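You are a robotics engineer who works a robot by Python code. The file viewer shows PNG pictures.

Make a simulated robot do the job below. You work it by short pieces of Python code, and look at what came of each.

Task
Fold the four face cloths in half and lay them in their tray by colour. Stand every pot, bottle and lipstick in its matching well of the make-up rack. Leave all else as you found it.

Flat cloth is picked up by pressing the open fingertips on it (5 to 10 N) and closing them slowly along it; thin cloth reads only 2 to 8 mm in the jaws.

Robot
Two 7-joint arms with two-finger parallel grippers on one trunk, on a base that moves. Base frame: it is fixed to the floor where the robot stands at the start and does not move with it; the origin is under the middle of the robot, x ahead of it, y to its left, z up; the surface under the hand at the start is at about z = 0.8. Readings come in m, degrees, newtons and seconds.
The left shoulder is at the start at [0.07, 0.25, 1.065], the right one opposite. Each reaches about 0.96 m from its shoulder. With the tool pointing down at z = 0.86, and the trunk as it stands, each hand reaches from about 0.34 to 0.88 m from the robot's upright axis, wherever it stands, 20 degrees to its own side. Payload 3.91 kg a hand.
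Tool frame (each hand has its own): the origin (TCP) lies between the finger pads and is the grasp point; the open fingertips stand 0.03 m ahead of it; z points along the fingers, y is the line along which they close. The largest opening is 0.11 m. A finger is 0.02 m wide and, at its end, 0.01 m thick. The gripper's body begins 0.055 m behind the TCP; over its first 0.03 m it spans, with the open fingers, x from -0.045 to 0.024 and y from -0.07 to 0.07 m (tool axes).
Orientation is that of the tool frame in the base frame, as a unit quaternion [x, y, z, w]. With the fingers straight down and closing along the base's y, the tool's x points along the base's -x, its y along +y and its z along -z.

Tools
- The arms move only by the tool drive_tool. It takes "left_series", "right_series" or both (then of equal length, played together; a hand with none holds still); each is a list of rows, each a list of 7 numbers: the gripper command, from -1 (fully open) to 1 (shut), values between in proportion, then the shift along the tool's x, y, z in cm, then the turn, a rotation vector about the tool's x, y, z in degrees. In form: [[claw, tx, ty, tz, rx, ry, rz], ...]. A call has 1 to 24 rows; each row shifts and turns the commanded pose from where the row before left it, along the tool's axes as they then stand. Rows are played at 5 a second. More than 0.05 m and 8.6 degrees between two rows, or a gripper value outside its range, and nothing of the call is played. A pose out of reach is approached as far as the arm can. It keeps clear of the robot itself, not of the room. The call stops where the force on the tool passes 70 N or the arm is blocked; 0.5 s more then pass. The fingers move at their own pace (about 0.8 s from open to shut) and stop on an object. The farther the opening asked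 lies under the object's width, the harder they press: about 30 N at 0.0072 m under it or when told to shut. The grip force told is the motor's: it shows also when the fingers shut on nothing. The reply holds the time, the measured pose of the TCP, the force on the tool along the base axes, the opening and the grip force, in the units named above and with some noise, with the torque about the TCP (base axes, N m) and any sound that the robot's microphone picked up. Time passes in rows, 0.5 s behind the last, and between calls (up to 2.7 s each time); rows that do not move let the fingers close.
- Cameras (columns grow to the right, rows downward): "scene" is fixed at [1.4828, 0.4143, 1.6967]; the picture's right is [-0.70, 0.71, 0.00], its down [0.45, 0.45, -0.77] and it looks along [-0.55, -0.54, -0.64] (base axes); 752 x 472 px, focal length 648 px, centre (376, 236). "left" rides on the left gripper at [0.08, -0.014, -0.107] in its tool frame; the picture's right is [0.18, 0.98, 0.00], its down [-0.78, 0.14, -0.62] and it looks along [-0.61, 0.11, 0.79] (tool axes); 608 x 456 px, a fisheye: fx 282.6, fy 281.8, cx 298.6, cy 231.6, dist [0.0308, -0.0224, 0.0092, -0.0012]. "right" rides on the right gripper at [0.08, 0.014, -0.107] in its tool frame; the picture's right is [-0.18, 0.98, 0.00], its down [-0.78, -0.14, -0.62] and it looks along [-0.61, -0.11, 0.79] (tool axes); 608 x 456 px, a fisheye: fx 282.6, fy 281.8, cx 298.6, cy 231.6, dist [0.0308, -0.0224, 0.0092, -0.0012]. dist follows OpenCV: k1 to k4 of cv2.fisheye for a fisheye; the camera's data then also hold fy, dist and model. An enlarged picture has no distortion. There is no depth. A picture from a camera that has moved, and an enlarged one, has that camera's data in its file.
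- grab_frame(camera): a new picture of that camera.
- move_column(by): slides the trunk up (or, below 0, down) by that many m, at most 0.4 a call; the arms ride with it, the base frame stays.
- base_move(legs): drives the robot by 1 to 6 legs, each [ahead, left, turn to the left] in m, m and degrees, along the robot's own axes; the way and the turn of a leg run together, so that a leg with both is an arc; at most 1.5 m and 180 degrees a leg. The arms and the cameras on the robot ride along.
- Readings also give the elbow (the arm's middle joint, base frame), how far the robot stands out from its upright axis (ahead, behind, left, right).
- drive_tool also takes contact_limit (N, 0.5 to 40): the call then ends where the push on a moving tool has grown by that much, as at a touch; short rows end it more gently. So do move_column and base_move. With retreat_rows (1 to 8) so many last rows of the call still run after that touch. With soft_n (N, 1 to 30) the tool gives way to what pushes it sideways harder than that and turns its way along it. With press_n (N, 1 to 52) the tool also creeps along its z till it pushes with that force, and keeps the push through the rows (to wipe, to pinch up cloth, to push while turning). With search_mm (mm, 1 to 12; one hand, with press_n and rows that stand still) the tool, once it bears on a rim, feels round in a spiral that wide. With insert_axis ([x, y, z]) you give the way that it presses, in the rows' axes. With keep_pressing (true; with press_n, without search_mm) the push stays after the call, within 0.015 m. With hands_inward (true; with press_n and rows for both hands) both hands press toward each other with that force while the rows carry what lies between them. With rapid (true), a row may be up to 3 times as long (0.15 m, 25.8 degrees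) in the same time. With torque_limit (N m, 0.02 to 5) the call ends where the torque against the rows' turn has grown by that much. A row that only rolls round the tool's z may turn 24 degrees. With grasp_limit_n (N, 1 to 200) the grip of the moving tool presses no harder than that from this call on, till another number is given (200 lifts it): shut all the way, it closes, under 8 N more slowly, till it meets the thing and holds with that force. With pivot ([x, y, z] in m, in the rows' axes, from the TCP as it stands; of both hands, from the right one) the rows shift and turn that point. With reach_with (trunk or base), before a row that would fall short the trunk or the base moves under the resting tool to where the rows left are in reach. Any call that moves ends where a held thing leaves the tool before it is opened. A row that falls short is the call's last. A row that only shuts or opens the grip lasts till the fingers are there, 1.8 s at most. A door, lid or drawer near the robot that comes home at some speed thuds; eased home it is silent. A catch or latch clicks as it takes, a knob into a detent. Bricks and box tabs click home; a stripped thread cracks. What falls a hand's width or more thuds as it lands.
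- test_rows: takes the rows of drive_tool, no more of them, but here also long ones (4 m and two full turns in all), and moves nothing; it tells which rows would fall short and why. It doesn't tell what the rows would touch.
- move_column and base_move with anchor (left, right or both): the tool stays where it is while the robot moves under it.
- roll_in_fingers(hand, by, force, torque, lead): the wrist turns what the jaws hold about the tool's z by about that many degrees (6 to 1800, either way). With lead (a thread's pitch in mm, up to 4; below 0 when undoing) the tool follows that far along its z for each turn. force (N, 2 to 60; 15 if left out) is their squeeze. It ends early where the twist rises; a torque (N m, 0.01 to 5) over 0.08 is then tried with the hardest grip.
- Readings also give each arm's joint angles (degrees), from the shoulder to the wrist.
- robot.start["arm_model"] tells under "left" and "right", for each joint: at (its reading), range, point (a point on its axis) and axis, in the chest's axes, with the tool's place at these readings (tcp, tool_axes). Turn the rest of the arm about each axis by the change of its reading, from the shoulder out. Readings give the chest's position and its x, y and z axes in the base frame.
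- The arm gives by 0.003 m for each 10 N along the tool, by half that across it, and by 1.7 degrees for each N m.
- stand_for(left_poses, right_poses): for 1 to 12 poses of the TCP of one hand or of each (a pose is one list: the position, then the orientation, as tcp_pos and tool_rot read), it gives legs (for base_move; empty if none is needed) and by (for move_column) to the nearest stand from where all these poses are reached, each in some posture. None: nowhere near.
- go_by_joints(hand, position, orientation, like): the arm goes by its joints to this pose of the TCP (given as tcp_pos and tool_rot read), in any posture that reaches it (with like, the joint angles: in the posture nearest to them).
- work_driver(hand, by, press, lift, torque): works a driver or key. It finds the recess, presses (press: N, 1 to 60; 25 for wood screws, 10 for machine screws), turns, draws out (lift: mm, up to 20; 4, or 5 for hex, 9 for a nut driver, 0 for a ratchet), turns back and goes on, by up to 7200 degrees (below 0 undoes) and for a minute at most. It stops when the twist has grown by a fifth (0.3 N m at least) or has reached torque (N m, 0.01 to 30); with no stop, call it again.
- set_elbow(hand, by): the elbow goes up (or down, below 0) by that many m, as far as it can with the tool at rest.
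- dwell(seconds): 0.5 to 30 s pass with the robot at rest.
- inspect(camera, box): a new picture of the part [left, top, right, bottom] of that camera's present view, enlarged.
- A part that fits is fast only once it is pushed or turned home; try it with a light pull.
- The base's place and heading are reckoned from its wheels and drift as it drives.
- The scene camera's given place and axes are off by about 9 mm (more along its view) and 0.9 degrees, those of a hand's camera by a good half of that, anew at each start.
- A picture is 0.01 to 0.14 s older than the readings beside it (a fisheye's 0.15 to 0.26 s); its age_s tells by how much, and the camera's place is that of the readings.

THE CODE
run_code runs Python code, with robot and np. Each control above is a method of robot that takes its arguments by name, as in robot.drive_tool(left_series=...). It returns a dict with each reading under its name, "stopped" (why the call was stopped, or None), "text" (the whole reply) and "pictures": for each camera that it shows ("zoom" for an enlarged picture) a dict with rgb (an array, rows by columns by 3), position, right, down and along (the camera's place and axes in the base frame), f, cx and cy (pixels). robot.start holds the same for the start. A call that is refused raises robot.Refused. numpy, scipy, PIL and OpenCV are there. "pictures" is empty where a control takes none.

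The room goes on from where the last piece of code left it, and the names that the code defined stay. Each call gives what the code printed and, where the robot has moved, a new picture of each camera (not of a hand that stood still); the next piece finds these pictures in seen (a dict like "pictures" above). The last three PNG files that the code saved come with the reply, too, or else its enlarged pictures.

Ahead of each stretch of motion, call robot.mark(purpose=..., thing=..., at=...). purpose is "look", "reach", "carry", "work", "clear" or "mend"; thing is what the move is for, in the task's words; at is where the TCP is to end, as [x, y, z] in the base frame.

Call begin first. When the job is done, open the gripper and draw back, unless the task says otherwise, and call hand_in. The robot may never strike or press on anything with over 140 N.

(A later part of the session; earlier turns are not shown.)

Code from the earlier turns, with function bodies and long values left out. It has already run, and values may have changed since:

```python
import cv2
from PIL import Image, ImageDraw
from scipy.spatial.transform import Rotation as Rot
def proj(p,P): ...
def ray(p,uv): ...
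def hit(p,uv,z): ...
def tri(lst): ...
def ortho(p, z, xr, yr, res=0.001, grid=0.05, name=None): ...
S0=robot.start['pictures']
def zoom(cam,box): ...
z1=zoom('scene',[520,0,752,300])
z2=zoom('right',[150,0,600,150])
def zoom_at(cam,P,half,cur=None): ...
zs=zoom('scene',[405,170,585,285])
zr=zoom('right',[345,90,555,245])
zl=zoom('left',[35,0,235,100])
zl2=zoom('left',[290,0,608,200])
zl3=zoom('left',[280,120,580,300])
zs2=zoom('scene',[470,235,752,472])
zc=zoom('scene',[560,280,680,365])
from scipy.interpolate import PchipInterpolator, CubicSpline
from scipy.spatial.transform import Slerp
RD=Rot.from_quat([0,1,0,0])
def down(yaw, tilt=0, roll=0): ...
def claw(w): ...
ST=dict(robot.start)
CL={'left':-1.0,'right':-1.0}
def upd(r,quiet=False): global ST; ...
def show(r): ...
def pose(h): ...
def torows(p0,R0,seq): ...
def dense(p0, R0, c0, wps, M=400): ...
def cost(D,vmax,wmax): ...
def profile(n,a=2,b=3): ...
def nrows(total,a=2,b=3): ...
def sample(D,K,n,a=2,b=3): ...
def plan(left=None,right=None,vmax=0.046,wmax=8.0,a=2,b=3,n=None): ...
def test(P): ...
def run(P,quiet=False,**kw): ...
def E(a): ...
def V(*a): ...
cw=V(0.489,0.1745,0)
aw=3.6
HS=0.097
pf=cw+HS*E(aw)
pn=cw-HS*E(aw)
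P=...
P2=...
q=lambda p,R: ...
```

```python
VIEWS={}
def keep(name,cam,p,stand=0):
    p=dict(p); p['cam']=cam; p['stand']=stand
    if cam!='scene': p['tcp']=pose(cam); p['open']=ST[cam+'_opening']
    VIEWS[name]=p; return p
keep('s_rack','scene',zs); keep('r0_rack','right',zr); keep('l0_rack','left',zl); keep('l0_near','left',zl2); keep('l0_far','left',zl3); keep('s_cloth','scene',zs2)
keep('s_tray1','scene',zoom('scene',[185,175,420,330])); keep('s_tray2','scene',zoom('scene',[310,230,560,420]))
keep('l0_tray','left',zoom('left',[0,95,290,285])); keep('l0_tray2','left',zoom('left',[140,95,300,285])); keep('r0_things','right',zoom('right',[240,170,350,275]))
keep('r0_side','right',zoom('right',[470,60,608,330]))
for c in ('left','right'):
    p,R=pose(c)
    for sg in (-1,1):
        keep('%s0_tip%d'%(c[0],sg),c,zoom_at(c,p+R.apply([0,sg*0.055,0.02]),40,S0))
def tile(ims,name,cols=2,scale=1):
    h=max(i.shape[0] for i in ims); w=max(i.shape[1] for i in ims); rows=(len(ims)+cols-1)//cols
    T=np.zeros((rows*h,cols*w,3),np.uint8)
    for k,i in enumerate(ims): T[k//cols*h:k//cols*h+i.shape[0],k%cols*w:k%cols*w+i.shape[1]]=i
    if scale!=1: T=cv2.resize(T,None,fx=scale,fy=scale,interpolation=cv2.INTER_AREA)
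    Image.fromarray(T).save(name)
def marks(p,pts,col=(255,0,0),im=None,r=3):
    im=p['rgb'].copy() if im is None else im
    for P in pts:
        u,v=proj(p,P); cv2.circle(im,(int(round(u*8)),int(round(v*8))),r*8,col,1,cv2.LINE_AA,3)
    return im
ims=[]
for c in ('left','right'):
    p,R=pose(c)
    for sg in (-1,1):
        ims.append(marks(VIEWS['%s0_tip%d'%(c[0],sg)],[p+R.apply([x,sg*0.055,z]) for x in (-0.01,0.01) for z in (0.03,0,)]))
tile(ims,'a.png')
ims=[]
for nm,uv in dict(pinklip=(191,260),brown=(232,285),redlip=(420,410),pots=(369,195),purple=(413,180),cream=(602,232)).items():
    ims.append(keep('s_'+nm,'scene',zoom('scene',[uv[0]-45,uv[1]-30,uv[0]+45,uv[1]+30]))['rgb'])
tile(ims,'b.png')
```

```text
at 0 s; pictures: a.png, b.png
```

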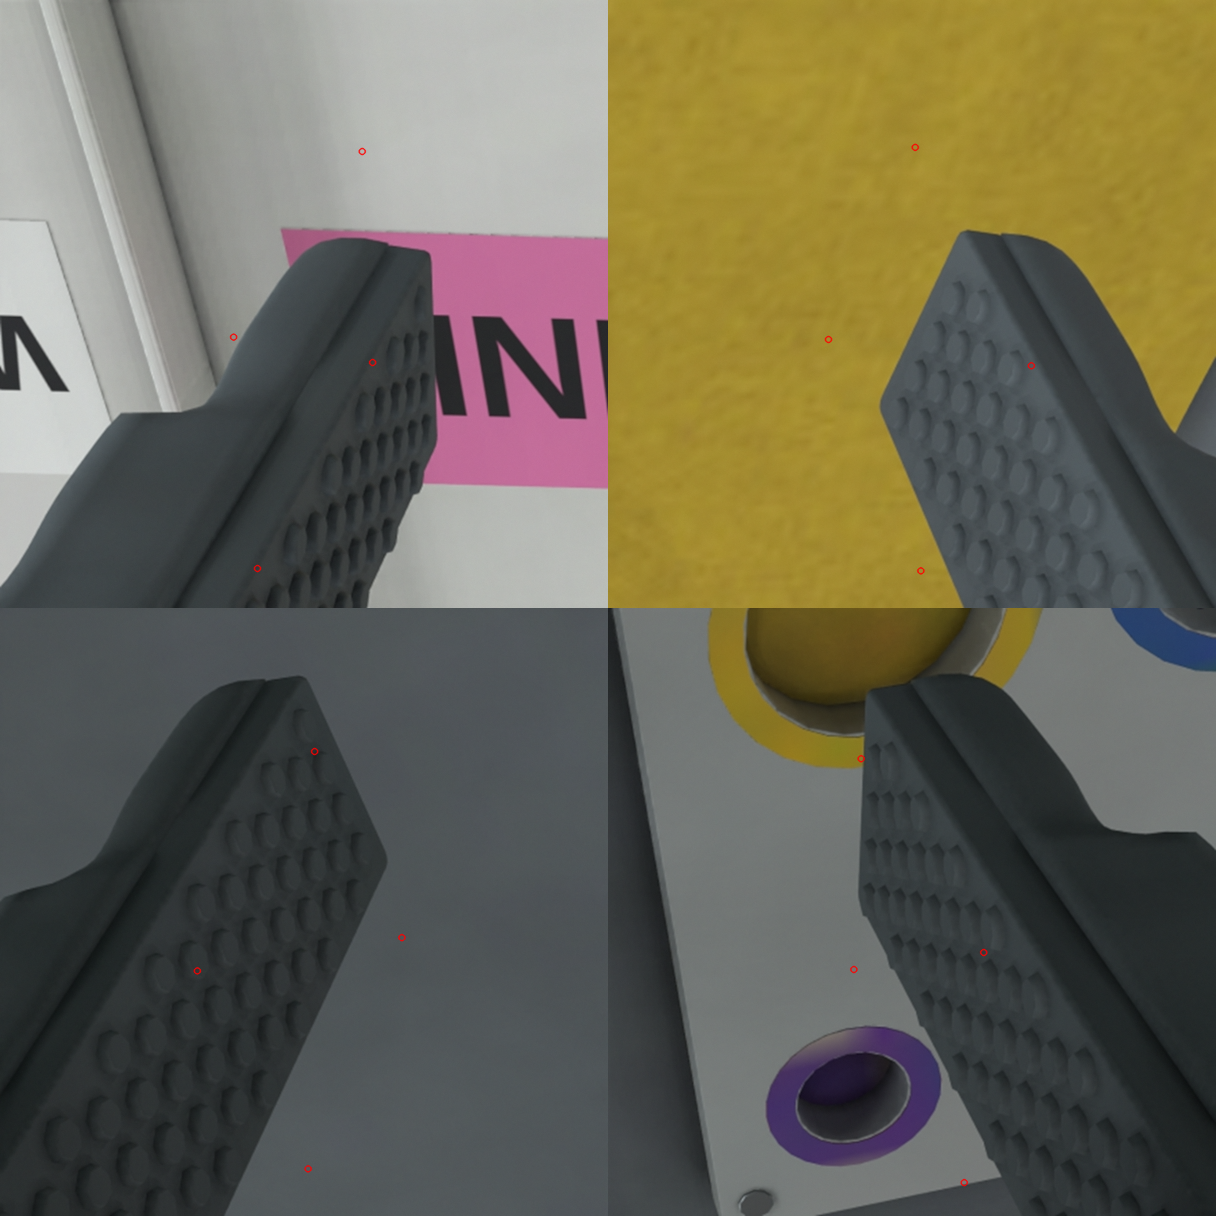

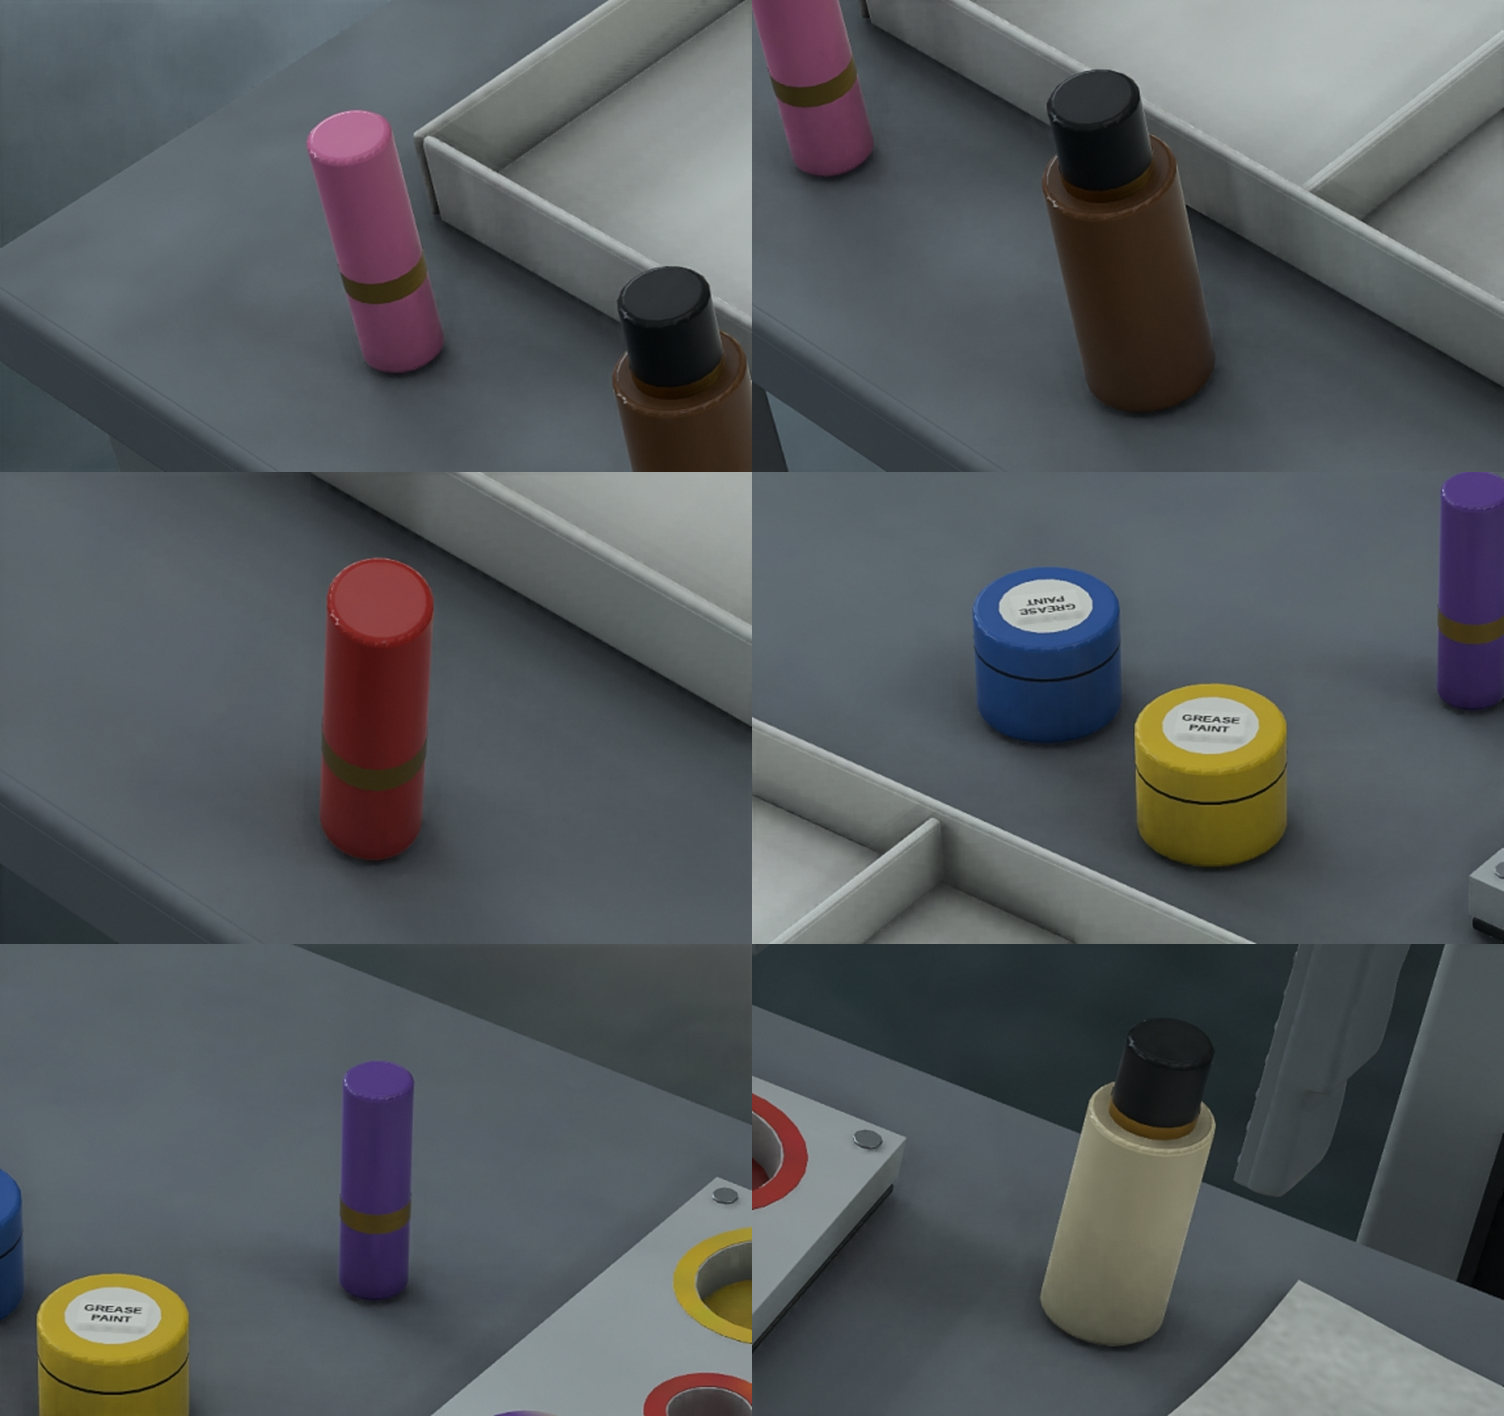

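```python
from scipy.optimize import least_squares
def samp(p,P):
    uv=proj(p,P).astype(np.float32); sh=uv.shape[:-1]
    uv2=uv.reshape(-1,sh[-1],2)
    im=cv2.remap(p['rgb'].astype(np.float32),uv2[...,0],uv2[...,1],cv2.INTER_LINEAR,borderValue=(np.nan,)*3)
    return im.reshape(*sh,3)
def fitcircle(p,c,r,span=0.004,it=3,arc=None,ret=False):
    c=np.array(c,float); an=np.radians(np.arange(0,360,4.) if arc is None else np.arange(arc[0],arc[1],3.))
    for k in range(it):
        rs=r+np.linspace(-span,span,61)
        P=c+np.stack([np.cos(an)[:,None]*rs,np.sin(an)[:,None]*rs,0*an[:,None]*rs],-1)
        I=samp(p,P); I=cv2.GaussianBlur(np.nan_to_num(I,nan=0),(7,1),1.5)
        g=np.linalg.norm(np.gradient(I,axis=1),axis=2); g[:,:2]=0; g[:,-2:]=0
        j=g.argmax(1); pts=P[np.arange(len(an)),j,:2]
        f=least_squares(lambda x:(np.linalg.norm(pts-x[:2],axis=1)-x[2])*1000,[c[0],c[1],r],loss='cauchy',f_scale=0.25)
        c[:2]=f.x[:2]; r=f.x[2]; span=max(span*0.6,0.0018)
    good=float(np.mean(np.abs(f.fun)<0.45))
    return c,r,good
def o2w(px,xr,yr,res,z): return V(xr[1]-px[1]*res,yr[1]-px[0]*res,z)
RN=['red','green','blue','yellow','cream','orange','brown','pinkl','purplel','redl']
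RR=dict(zip(RN,[0.0305]*4+[0.0245]*3+[0.019]*3))
guess={'s_rack':[(218,464),(390,441),(560,417),(730,394),(175,238),(311,219),(448,201),(579,138),(730,118),(668,241)],
'r0_rack':[(242,497),(418,479),(593,461),(767,443),(199,269),(340,255),(481,242),None,(769,169),None],
'l0_rack':[(244,469),(418,448),(593,427),(768,406),(199,243),(338,226),(478,209),(612,147),(767,129),(704,252)]}
OBS=[]  # (view, landmark, uv, sigma px)
for vn,g in guess.items():
    for nm,px in zip(RN,g):
        if px is None: continue
        c,r,good=fitcircle(VIEWS[vn],o2w(px,(0.38,0.64),(-0.38,0),0.0004,0.82),RR[nm],0.003)
        print(vn,nm,np.round(c,4),round(r,4),good)
        OBS.append((vn,'w_'+nm,proj(VIEWS[vn],c),0.6))
for vn,uvs in {'l0_tip-1':[(431,251),(437,441)],'l0_tip1':[(356,230),(272,407)],'r0_tip-1':[(305,68),(388,254)],'r0_tip1':[(258,81),(250,297)]}.items():
    sg=int(vn[6:])
    for x,uv in zip((0.01,-0.01),uvs): OBS.append((vn,('tip',x,sg),V(*uv),4.0))
a=ortho(VIEWS['s_tray1'],0.803,(0.62,1.06),(-0.66,-0.22),0.0006,0.05,'a.png')
a=ortho(VIEWS['s_tray2'],0.803,(0.58,1.02),(-0.32,0.12),0.0006,0.05,'b.png')
a=ortho(VIEWS['l0_tray'],0.803,(0.62,1.06),(-0.66,0.12),0.0006,0.05,'c.png')
```

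```text
s_rack red [ 0.4544 -0.0872  0.82  ] 0.0302 0.9222222222222223
s_rack green [ 0.4638 -0.1557  0.82  ] 0.0302 0.9
s_rack blue [ 0.4731 -0.2239  0.82  ] 0.0301 0.8444444444444444
s_rack yellow [ 0.4825 -0.2918  0.82  ] 0.03 0.7666666666666667
s_rack cream [ 0.5445 -0.0699  0.82  ] 0.0241 0.9666666666666667
s_rack orange [ 0.5522 -0.1245  0.82  ] 0.0242 0.9777777777777777
s_rack brown [ 0.5596 -0.1791  0.82  ] 0.0242 0.9555555555555556
s_rack pinkl [ 0.5849 -0.2315  0.82  ] 0.0188 0.9777777777777777
s_rack purplel [ 0.593  -0.2918  0.82  ] 0.0186 0.9333333333333333
s_rack redl [ 0.5434 -0.267   0.82  ] 0.0187 0.9777777777777777
r0_rack red [ 0.4413 -0.0966  0.82  ] 0.0305 0.9666666666666667
r0_rack green [ 0.4485 -0.167   0.82  ] 0.0304 0.9666666666666667
r0_rack blue [ 0.4556 -0.2371  0.82  ] 0.0303 0.9666666666666667
r0_rack yellow [ 0.4626 -0.3066  0.82  ] 0.0301 0.8555555555555555
r0_rack cream [ 0.5325 -0.079   0.82  ] 0.0245 0.7777777777777778
r0_rack orange [ 0.5378 -0.1358  0.82  ] 0.0245 0.8888888888888888
r0_rack brown [ 0.5434 -0.1921  0.82  ] 0.0243 0.9111111111111111
r0_rack purplel [ 0.5724 -0.3075  0.82  ] 0.0189 0.8111111111111111
l0_rack red [ 0.4524 -0.0975  0.82  ] 0.0304 0.9888888888888889
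l0_rack green [ 0.4607 -0.1672  0.82  ] 0.0304 0.9888888888888889
l0_rack blue [ 0.4691 -0.2371  0.82  ] 0.0305 0.9888888888888889
l0_rack yellow [ 0.4775 -0.307   0.82  ] 0.0306 0.9777777777777777
l0_rack cream [ 0.5429 -0.0797  0.82  ] 0.0243 0.9444444444444444
l0_rack orange [ 0.5496 -0.1352  0.82  ] 0.0244 0.9444444444444444
l0_rack brown [ 0.5563 -0.191   0.82  ] 0.0244 0.9888888888888889
l0_rack pinkl [ 0.5811 -0.2447  0.82  ] 0.0191 0.9333333333333333
l0_rack purplel [ 0.5886 -0.3069  0.82  ] 0.019 0.9555555555555556
l0_rack redl [ 0.539  -0.2813  0.82  ] 0.019 0.9777777777777777
at 0 s; pictures: a.png, b.png, c.png
```

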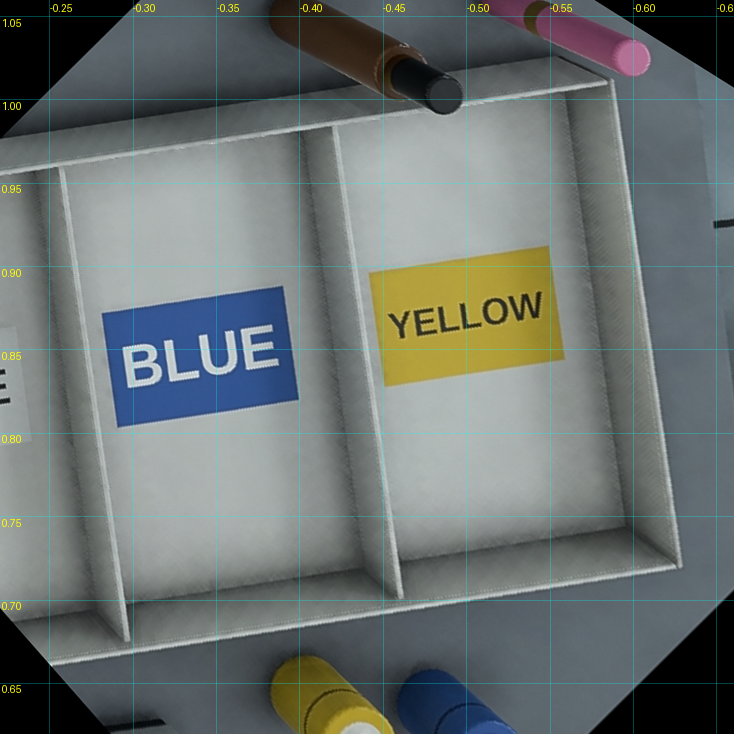

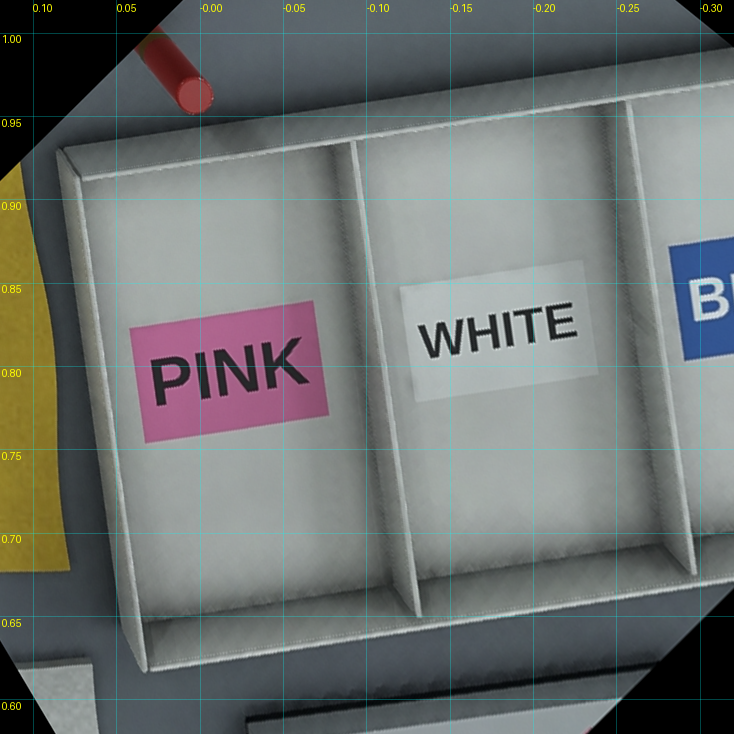

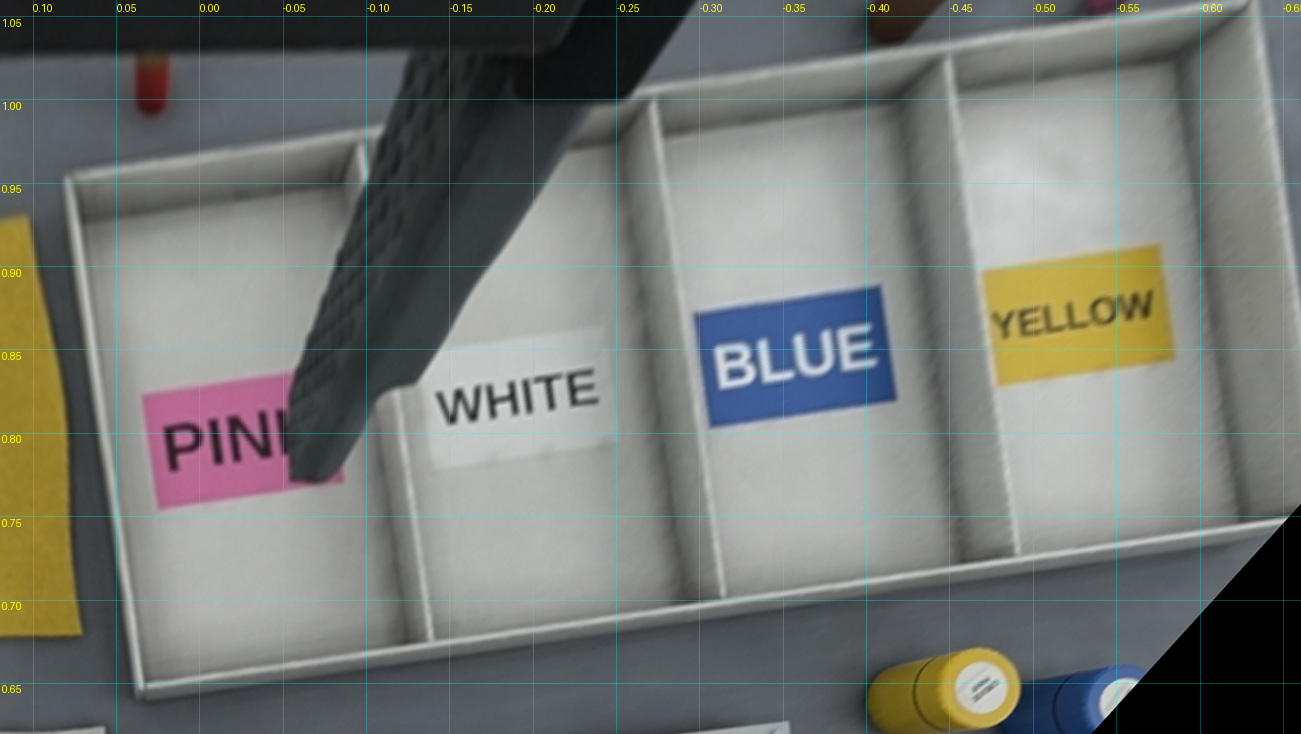

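```python
def addo(vn,xr,yr,res,z,d,sig=0.0006):
    p=VIEWS[vn]
    for nm,px in d.items():
        P=o2w(px,xr,yr,res,z); dist=np.linalg.norm(P-p['position']); dz=abs((P-p['position'])@p['along'])
        OBS.append((vn,nm,proj(p,P),max(0.6,sig*p['f']/dz*0.8)))
addo('s_tray1',(0.62,1.06),(-0.66,-0.22),0.0006,0.803,dict(Lb_FL=(102,313),Lb_FR=(283,286),Lb_NR=(299,399),Lb_NL=(118,427),Ly_FL=(369,272),Ly_FR=(549,245),Ly_NR=(565,359),Ly_NL=(385,386)))
addo('s_tray2',(0.58,1.02),(-0.32,0.12),0.0006,0.803,dict(Lp_FL=(130,328),Lp_FR=(313,300),Lp_NR=(329,415),Lp_NL=(145,443)))
addo('s_tray2',(0.58,1.02),(-0.32,0.12),0.0006,0.803,dict(T_FL=(81,179),T_NL=(146,670),Cy_NR=(70,571),Cw_FR=(93,664)),0.0015)
addo('l0_tray',(0.62,1.06),(-0.66,0.12),0.0006,0.803,dict(Lp_FL=(142,394),Lp_NL=(158,510),Lp_NR=(344,483),Lb_FL=(694,313),Lb_FR=(880,285),Lb_NR=(897,400),Lb_NL=(709,428),Ly_FR=(1160,244),Ly_NR=(1176,359),T_FL=(68,177),T_NL=(141,690)),0.001)
addo('l0_near',(0.28,0.68),(-0.02,0.68),0.0006,0.803,dict(Cw_FL=(622,122),Cw_FR=(1038,93),Cw_NR=(1062,514),Cw_NL=(646,543)),0.001)
addo('l0_far',(0.6,1.02),(0.02,0.70),0.0006,0.803,dict(Cy_NL=(637,626),Cy_NR=(1049,568),Cy_FR=(995,149)),0.001)
CAL={c:np.zeros(6) for c in ('scene','left','right')}; STAND={0:np.zeros(3)}; LM={}
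def fixcam(p,cal=None,stand=None,cam=None):
    # camera with its mount error taken out; with stand, in the room's (start) frame
    cam=cam or p['cam']; d=CAL[cam] if cal is None else cal
    M=np.stack([p['right'],p['down'],p['along']],1); U,_,Wt=np.linalg.svd(M); M=U@Wt
    pos=p['position']+M@d[:3]; M=M@Rot.from_rotvec(d[3:]).as_matrix()
    if stand is not None and cam!='scene':
        Rz=Rot.from_euler('z',stand[2]).as_matrix(); pos=Rz@pos+V(stand[0],stand[1],0); M=Rz@M
    q=dict(p); q.update(position=pos,right=M[:,0],down=M[:,1],along=M[:,2]); return q
def W(vn):
    p=VIEWS[vn]; return fixcam(p,stand=STAND[p['stand']])
ZG=lambda nm: 'rack' if nm.startswith('w_') else 'label' if nm[0]=='L' else 'cloth' if nm[0]=='C' else 'rim' if nm[0]=='T' else None
ZS=dict(rack=0.82,label=0.804,cloth=0.804,rim=0.835); ZPRI={}
POSEERR={}
def BA(verbose=True):
    names=sorted({o[1] for o in OBS if isinstance(o[1],str)}); cams=list(CAL); st=[s for s in STAND if s!=0]; zg=list(ZS)
    for o in OBS:
        if isinstance(o[1],str) and o[1] not in LM: LM[o[1]]=hit(W(o[0]),o[2],ZS.get(ZG(o[1]),0.85))
    vns=sorted({o[0] for o in OBS}); byv={v:[o for o in OBS if o[0]==v] for v in vns}
    pk={v:(VIEWS[v]['cam'],VIEWS[v].get('pid',0)) for v in vns}; pks=sorted({k for k in pk.values() if k[0]!='scene'})
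    x0=np.r_[np.concatenate([CAL[c] for c in cams]),np.concatenate([STAND[s] for s in st]) if st else [],[ZS[g] for g in zg],np.concatenate([LM[n] for n in names]),np.concatenate([POSEERR.get(k,np.zeros(6)) for k in pks])]
    def un(x):
        i=0; cal={}; S={0:np.zeros(3)}
        for c in cams: cal[c]=x[i:i+6]; i+=6
        for s in st: S[s]=x[i:i+3]; i+=3
        Z=dict(zip(zg,x[i:i+len(zg)])); i+=len(zg)
        L={n:x[i+3*k:i+3*k+3] for k,n in enumerate(names)}; i+=3*len(names)
        PE={k:x[i+6*j:i+6*j+6] for j,k in enumerate(pks)}
        return cal,S,Z,L,PE
    def res(x,lab=False):
        cal,S,Z,L,PE=un(x); r=[]; labs=[]
        for v in vns:
            p=VIEWS[v]; c=p['cam']; qq=None; ql=None
            for _,nm,uv,sg in byv[v]:
                if isinstance(nm,str):
                    if qq is None: qq=fixcam(p,cal[c]+(PE[pk[v]] if c!='scene' else 0),S[p['stand']])
                    e=(proj(qq,L[nm])-uv)/sg
                else:
                    if ql is None: ql=fixcam(p,cal[c])
                    e=(proj(ql,p['tcp'][0]+p['tcp'][1].apply([nm[1],nm[2]*p['open']/2,0.03]))-uv)/sg
                r.append(e); labs.append((v,nm,e))
        for c in cams: r.append(cal[c]/(np.r_[[0.007]*3,[0.011]*3] if c=='scene' else np.r_[[0.004]*3,[0.007]*3]))
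        for k in pks: r.append(PE[k]/np.r_[[0.0004]*3,[0.0012]*3])
        for s in st: r.append(S[s]/V(0.05,0.05,0.05))
        for n in names:
            if ZG(n): r.append([(L[n][2]-Z[ZG(n)])/0.0003])
        for g in zg: r.append([(Z[g]-ZPRI[g][0])/ZPRI[g][1]] if g in ZPRI else [(Z[g]-ZS[g])/0.05])
        return labs if lab else np.concatenate(r)
    f=least_squares(res,x0,x_scale=0.001,loss='soft_l1',f_scale=2,max_nfev=25)
    cal,S,Z,L,PE=un(f.x); CAL.update(cal); STAND.update(S); ZS.update(Z); LM.update(L); POSEERR.update(PE)
    if verbose:
        for c in cams: print(c,np.round(cal[c][:3]*1000,1),np.round(np.degrees(cal[c][3:]),2))
        print({g:round(z,4) for g,z in Z.items()},{s:np.round([S[s][0],S[s][1],np.degrees(S[s][2])],4).tolist() for s in st})
        labs=res(f.x,True); print('rms',np.sqrt(np.mean([np.sum(l[2]**2)/2 for l in labs])),[(l[0],l[1],np.round(l[2],1).tolist()) for l in labs if np.abs(l[2]).max()>3])
BA()
for n,v in LM.items(): print(n,np.round(v,4))
```

```text
scene [ 7.4 -1.7  5.4] [ 0.48 -0.49  0.71]
left [-4.9 -6.6 -2.4] [ 0.06 -0.08  0.5 ]
right [2.  5.3 1.9] [-0.13 -0.48 -0.7 ]
{'rack': np.float64(0.8182), 'label': np.float64(0.8017), 'cloth': np.float64(0.8033), 'rim': np.float64(0.8258)} {}
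rms 0.32192244780722273 []
w_red [ 0.445  -0.1007  0.8182]
w_green [ 0.4529 -0.1703  0.8182]
w_blue [ 0.4608 -0.2398  0.8182]
w_yellow [ 0.4687 -0.3092  0.8181]
w_cream [ 0.5354 -0.0835  0.8183]
w_orange [ 0.5418 -0.139   0.8182]
w_brown [ 0.5481 -0.1946  0.8181]
w_pinkl [ 0.5724 -0.2481  0.8181]
w_purplel [ 0.5793 -0.3097  0.8181]
w_redl [ 0.5302 -0.2841  0.8181]
Lb_FL [ 0.8608 -0.3002  0.8017]
Lb_FR [ 0.876  -0.4111  0.8017]
Lb_NR [ 0.8075 -0.4206  0.8017]
Lb_NL [ 0.7921 -0.3093  0.8017]
Ly_FL [ 0.8837 -0.4644  0.8017]
Ly_FR [ 0.8985 -0.5761  0.8017]
Ly_NR [ 0.8297 -0.5851  0.8017]
Ly_NL [ 0.8146 -0.4739  0.8017]
Lp_FL [0.8161 0.0286 0.8017]
Lp_FR [ 0.8314 -0.0825  0.8017]
Lp_NR [ 0.7621 -0.092   0.8017]
Lp_NL [0.7469 0.0197 0.8017]
T_FL [0.9212 0.0687 0.8258]
T_NL [0.6338 0.0308 0.8258]
Cy_NR [0.6722 0.0654 0.8033]
Cw_FR [0.6173 0.0523 0.8033]
Cw_FL [0.6023 0.3012 0.8033]
Cw_NR [0.3661 0.04   0.8033]
Cw_NL [0.3502 0.2891 0.8033]
Cy_NL [0.6398 0.3118 0.8033]
Cy_FR [0.9218 0.0953 0.8033]
at 0 s; pictures: none, as the robot has not moved
```

```python
cw=V(0.484,0.1700,0); aw=3.0; HS=0.097
pf=cw+HS*E(aw); pn=cw-HS*E(aw)
P=plan(left=[(pf+V(0,0,0.92),down(aw),claw(0.06))],right=[(V(0.395,-0.02,1.015),None,None),(pn+V(0,-0.03,0.97),None,None),(pn+V(0,0,0.92),down(aw),claw(0.06))])
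test(P)
robot.mark(purpose='reach',thing='white face cloth',at=list(pf+V(0,0,0.833)))
r=run(P)
```

```text
17 rows: every row is in reach
t 4.8 stopped None base [0.0007, -0.001, 0.2] chest [0.0046, 0.0014, 1.0648]
  left [0.579, 0.1769, 0.9219] [-0.026, 1.0, 0.0, 0.003] F [0.8, -0.2, 0.0] open 0.0601 grip 0.0 elbow [0.3895, 0.4955, 1.0797] q [92.0, 40.4, -85.3, 102.8, 92.4, -95.3, 65.6]
  right [0.3853, 0.1679, 0.9203] [-0.027, 1.0, -0.002, 0.002] F [0.3, -0.2, -0.2] open 0.0606 grip 0.1 elbow [0.4618, -0.1947, 1.1182] q [97.5, -5.1, -88.8, 101.0, -83.1, 89.3, -77.0]
  >> left joints allow a turn about the tool's z of: [230.0, -100.0] | right joints allow a turn about the tool's z of: [270.0, -90.0]
at 5 s; pictures: scene, right, left
```

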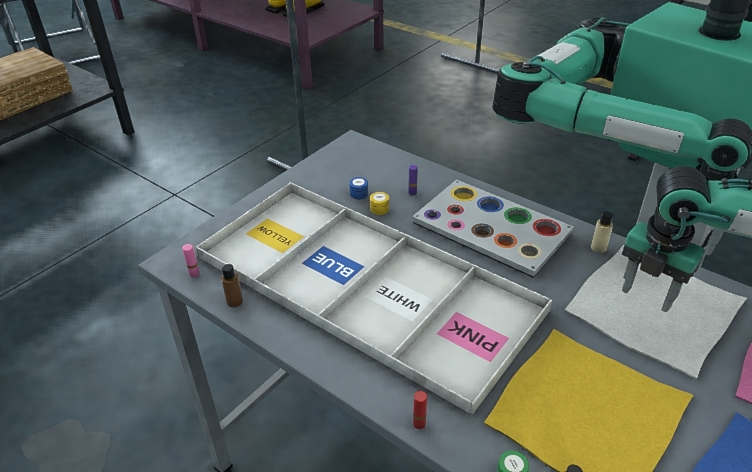

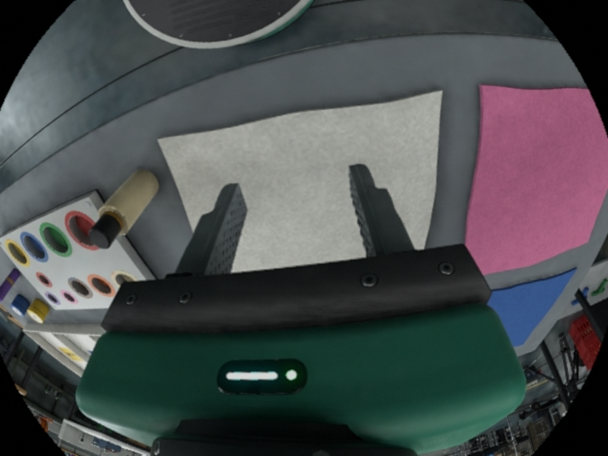

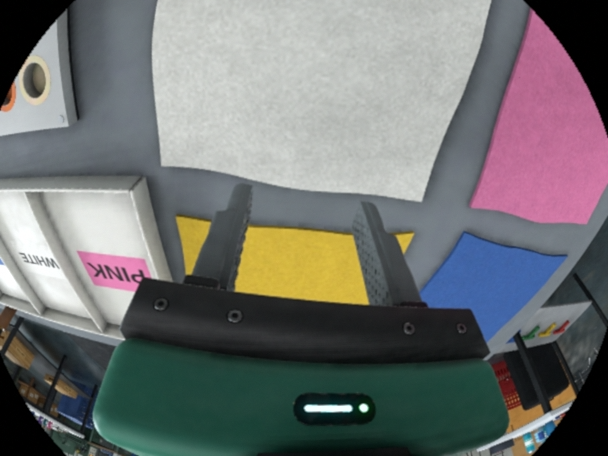

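```python
PID=[1]; CUR=[0]
def keep(name,cam,p,stand=None):
    p=dict(p); p['cam']=cam; p['stand']=CUR[0] if stand is None else stand; p['pid']=round(ST['time_s'],1)
    if cam!='scene': p['tcp']=pose(cam); p['open']=ST[cam+'_opening']
    VIEWS[name]=p; return p
def grab(cam):
    r=robot.grab_frame(camera=cam); upd(r,True); p=r['pictures'][cam]; p['cam']=cam; return p
keep('l1','left',grab('left')); keep('r1','right',grab('right'))
keep('r1_rack','right',zoom('right',[0,170,170,310])); keep('l1_tray','left',zoom('left',[0,170,190,335]))
keep('r1_pink','right',zoom('right',[430,60,608,300])); keep('l1_pink','left',zoom('left',[400,0,608,300]))
a=ortho(W('l1'),0.803,(0.3,0.75),(-0.1,0.65),0.0006,0.05,'a.png')
a=ortho(W('r1'),0.803,(0.28,0.65),(-0.1,0.65),0.0006,0.05,'b.png')
a=ortho(W('r1_pink'),0.803,(0.28,0.65),(0.25,0.70),0.0006,0.05,'c.png')
print(ST['left_tcp_pos'],ST['right_tcp_pos'])
```

```text
[0.579, 0.1769, 0.9219] [0.3853, 0.1679, 0.9203]
at 5 s; pictures: a.png, b.png, c.png
```

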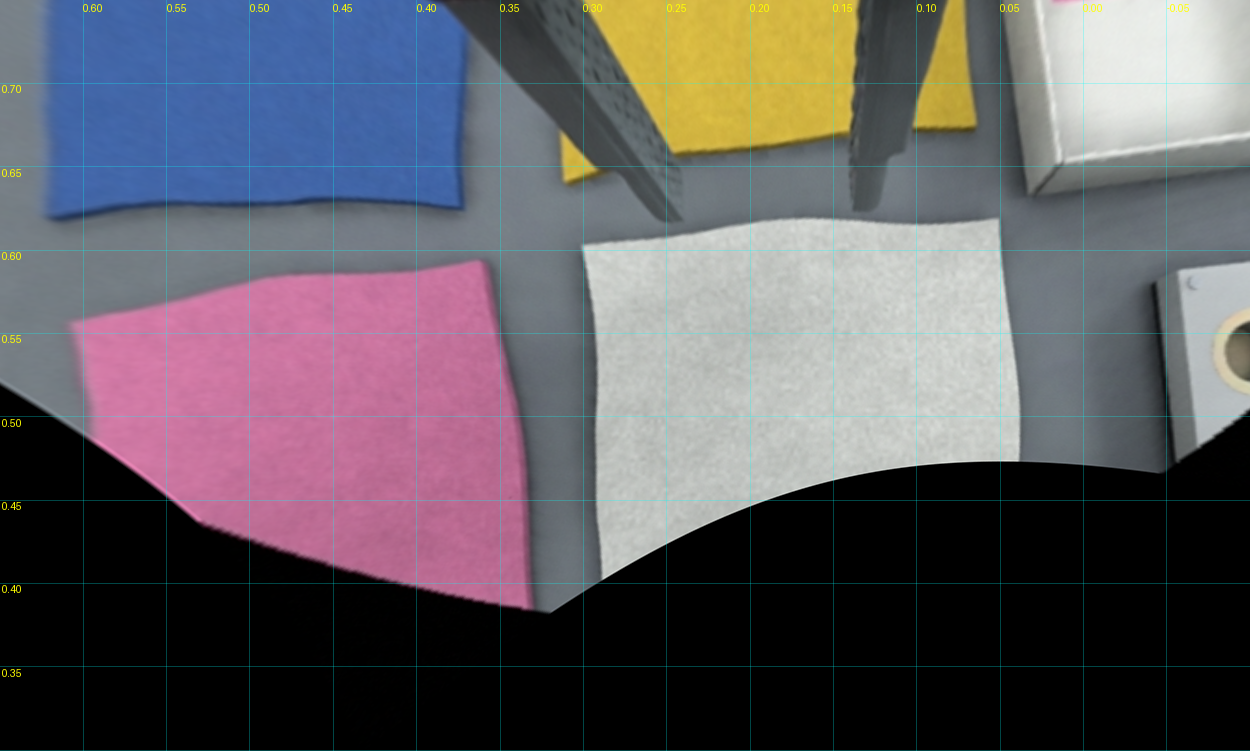

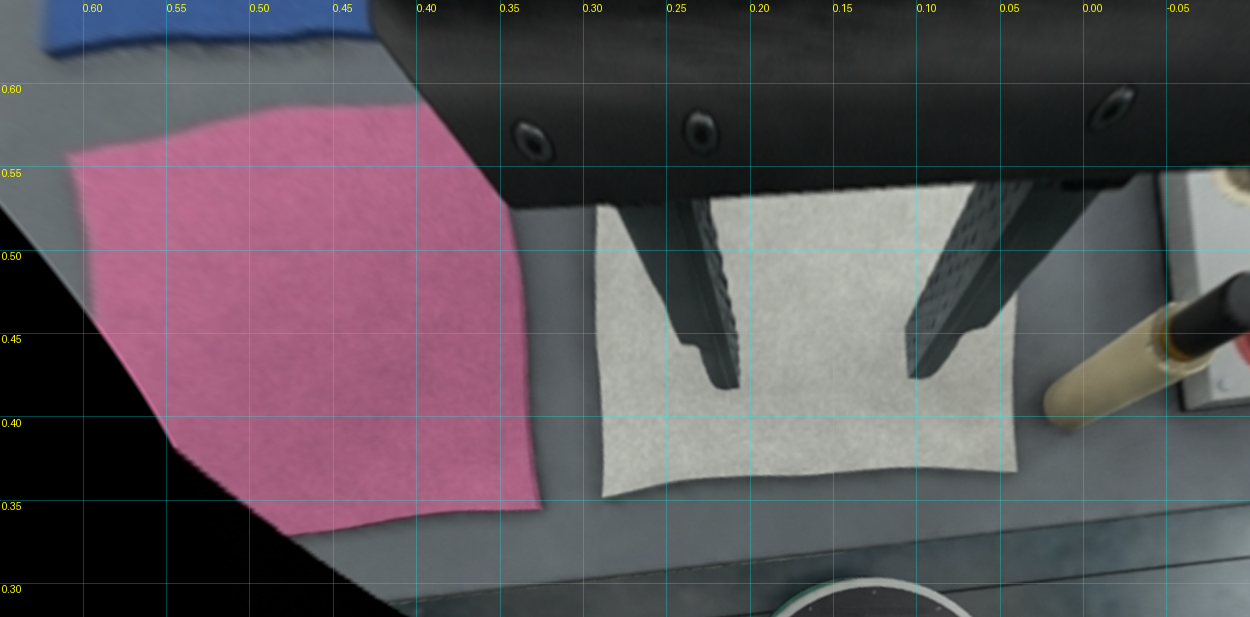

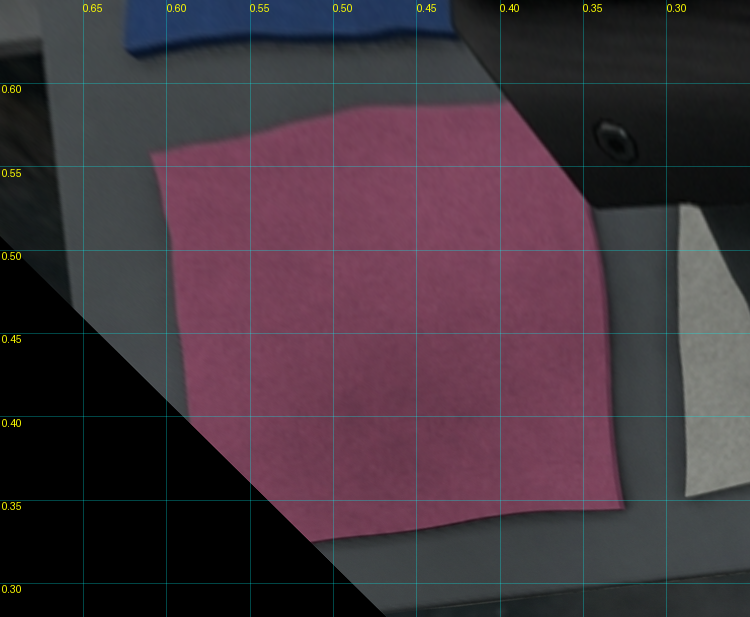

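```python
pf=V(0.588,0.173,0); pn=V(0.394,0.165,0); aw=2.6
r=run(plan(left=[(pf+V(0,0,0.838),down(aw),None)],right=[(pn+V(0,0,0.838),down(aw),None)],a=1,b=3))
def pinch(w0=0.06,N=7,still=5,n=10):
    rows=[[claw(w0),0,0,0,0,0,0]]*still+[[claw(w0*(1-(i+1)/n)),0,0,0,0,0,0] for i in range(n)]+[[1,0,0,0,0,0,0]]
    return run({'left_series':rows,'right_series':rows},press_n=N)
robot.mark(purpose='work',thing='white face cloth',at=list(pf+V(0,0,0.833)))
r=pinch()
```

```text
t 6.1 stopped None base [0.0007, -0.001, 0.2] chest [0.0048, 0.0015, 1.0649]
  left [0.5908, 0.174, 0.8364] [-0.022, 1.0, -0.002, -0.002] F [-0.1, -0.2, 0.4] open 0.0601 grip 0.0 elbow [0.393, 0.4855, 1.0404] q [85.5, 39.1, -89.3, 100.3, 86.2, -88.5, 63.7]
  right [0.3954, 0.1651, 0.8404] [-0.022, 1.0, 0.001, -0.002] F [-0.6, -0.6, -0.1] open 0.0606 grip 0.1 elbow [0.4671, -0.197, 1.0719] q [91.1, -4.8, -95.8, 100.3, -90.0, 83.9, -77.6]
  >> left joints allow a turn about the tool's z of: [230.0, -110.0] | right joints allow a turn about the tool's z of: [250.0, -90.0]
t 14.4 stopped None base [0.0007, -0.001, 0.2] chest [0.0035, 0.0018, 1.0645]
  left [0.5921, 0.1716, 0.834] [-0.022, 1.0, 0.001, -0.002] F [-1.5, 0.9, 6.3] open 0.0088 grip 15.1 elbow [0.3936, 0.4853, 1.0389] q [85.2, 38.9, -89.4, 99.9, 85.9, -88.4, 63.5]
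  right [0.3944, 0.1641, 0.8344] [-0.021, 1.0, 0.001, 0.0] F [1.7, 1.2, 7.0] open 0.0064 grip 7.2 elbow [0.4686, -0.1953, 1.068] q [90.6, -4.8, -96.4, 100.2, -90.7, 83.4, -77.6]
  >> left joints allow a turn about the tool's z of: [230.0, -110.0] | right joints allow a turn about the tool's z of: [250.0, -90.0]
at 14 s; pictures: scene, right, left
```

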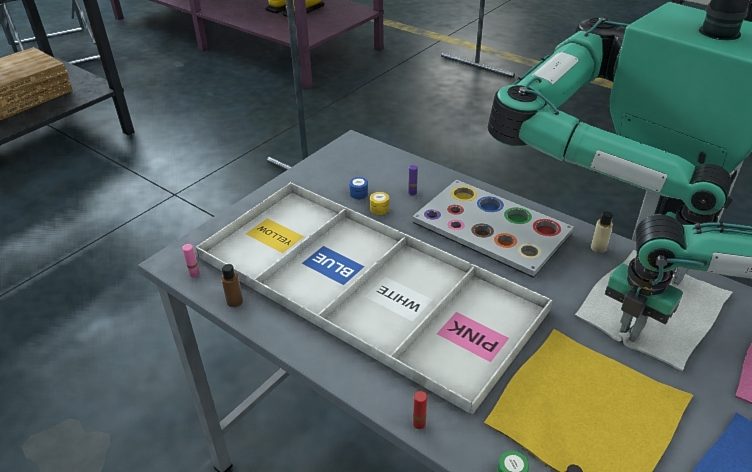

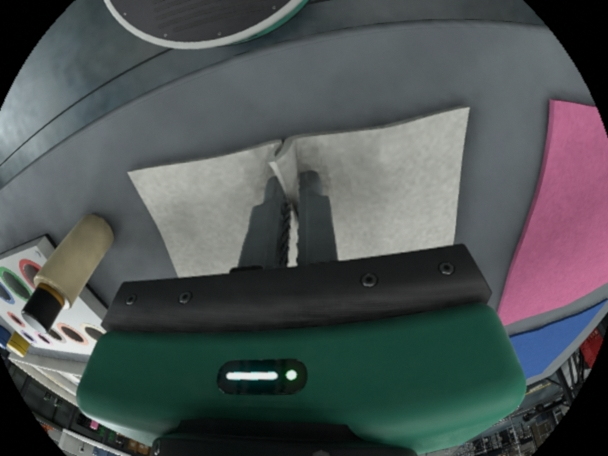

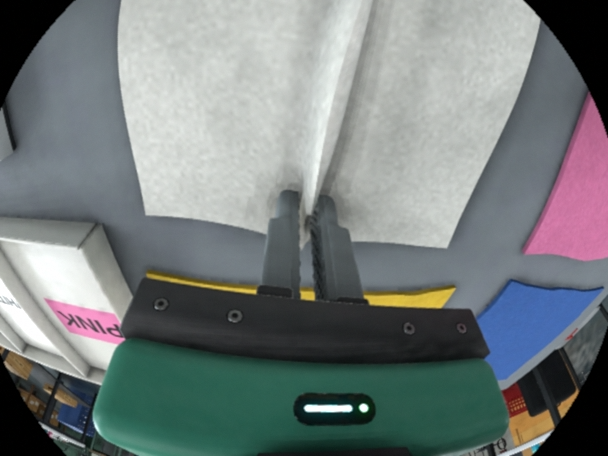

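```python
CMD={}
def meas(h): return np.array(ST[h+'_tcp_pos'],float),Rot.from_quat(ST[h+'_tool_rot'])
pl,Rl=pose('left'); pr,Rr=pose('right')
mid=(pl+pr)/2; HALF=np.linalg.norm((pl-pr)[:2])/2; a0=np.degrees(np.arctan2(*(pl-pr)[[1,0]])); print(mid,HALF,a0)
def both(wps):
    # wps: (mid point, yaw, roll, claw)
    L=[(np.asarray(m)+HALF*E(a),down(a,0,ro),c) for m,a,ro,c in wps]; R=[(np.asarray(m)-HALF*E(a),down(a,0,ro),c) for m,a,ro,c in wps]
    return dict(left=L,right=R)
P=plan(**both([(mid+V(0,0,0.06),a0,0,1),(mid+V(0.012,0,0.125),a0,0,1),(V(0.61,0.165,1.0),0.2,0,1)]),vmax=0.03,a=3,b=3)
test(P)
robot.mark(purpose='work',thing='white face cloth',at=[0.61+HALF,0.165,1.0])
r=run(P)
```

```text
[0.49325 0.16785 0.8342 ] 0.09892110492710844 2.1725461792300886
12 rows: every row is in reach
t 17.3 stopped None base [0.0007, -0.001, 0.2] chest [0.0051, 0.0004, 1.0641]
  left [0.7093, 0.1674, 0.9962] [-0.002, 1.0, -0.004, -0.002] F [0.5, -0.5, 0.5] open 0.0084 grip 13.0 elbow [0.4355, 0.4103, 1.1154] q [97.7, 26.3, -83.8, 70.5, 93.6, -101.1, 45.2]
  right [0.5112, 0.1662, 0.9967] [-0.001, 1.0, 0.0, 0.0] F [1.7, 0.1, -1.3] open 0.0062 grip 5.6 elbow [0.4582, -0.1965, 1.1433] q [101.4, -4.1, -84.6, 80.5, -79.8, 96.2, -94.5]
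  >> left joints allow a turn about the tool's z of: [210.0, -130.0] | right joints allow a turn about the tool's z of: [290.0, -70.0]
at 17 s; pictures: scene, right, left
```

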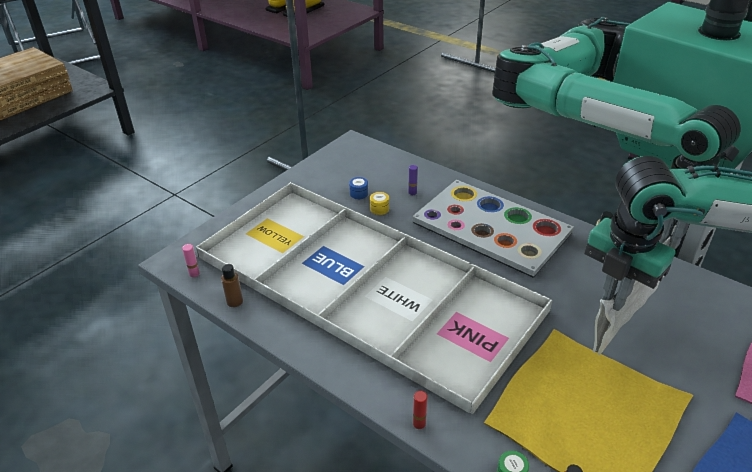

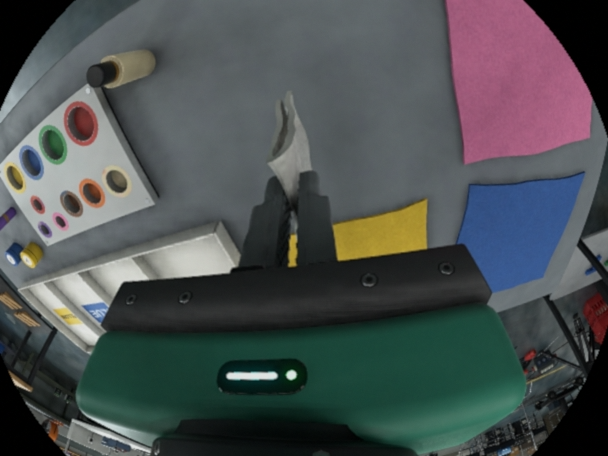

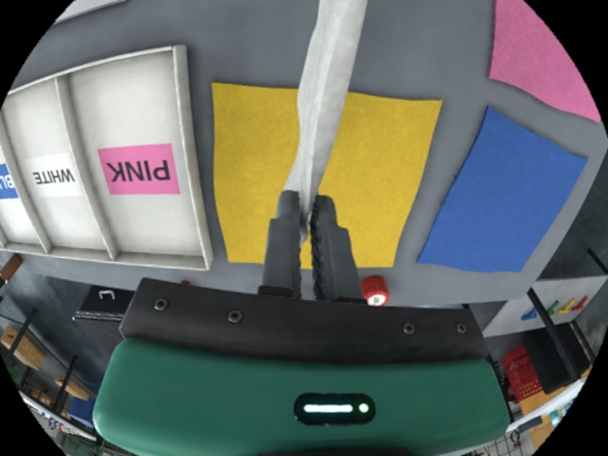

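```python
keep('l2','left',grab('left')); keep('r2','right',grab('right'))
keep('r2_rack','right',zoom('right',[0,80,165,250])); keep('l2_tray','left',zoom('left',[0,40,215,275])); keep('l2_cloth','left',zoom('left',[400,60,608,290])); keep('l2_y','left',zoom('left',[200,70,450,310]))
keep('r2_pink','right',zoom('right',[430,0,608,180]))
a=keep('s2','scene',zoom('scene',[550,250,700,370])); b=keep('r2_c','right',zoom('right',[240,75,350,215]))
tile([a['rgb'],b['rgb']],'a.png')
a=ortho(W('l2_cloth'),0.803,(0.55,1.0),(0.25,0.70),0.0006,0.05,'b.png')
a=ortho(W('l2_y'),0.803,(0.6,1.05),(0.0,0.45),0.0006,0.05,'c.png')
```

```text
at 18 s; pictures: a.png, b.png, c.png
```

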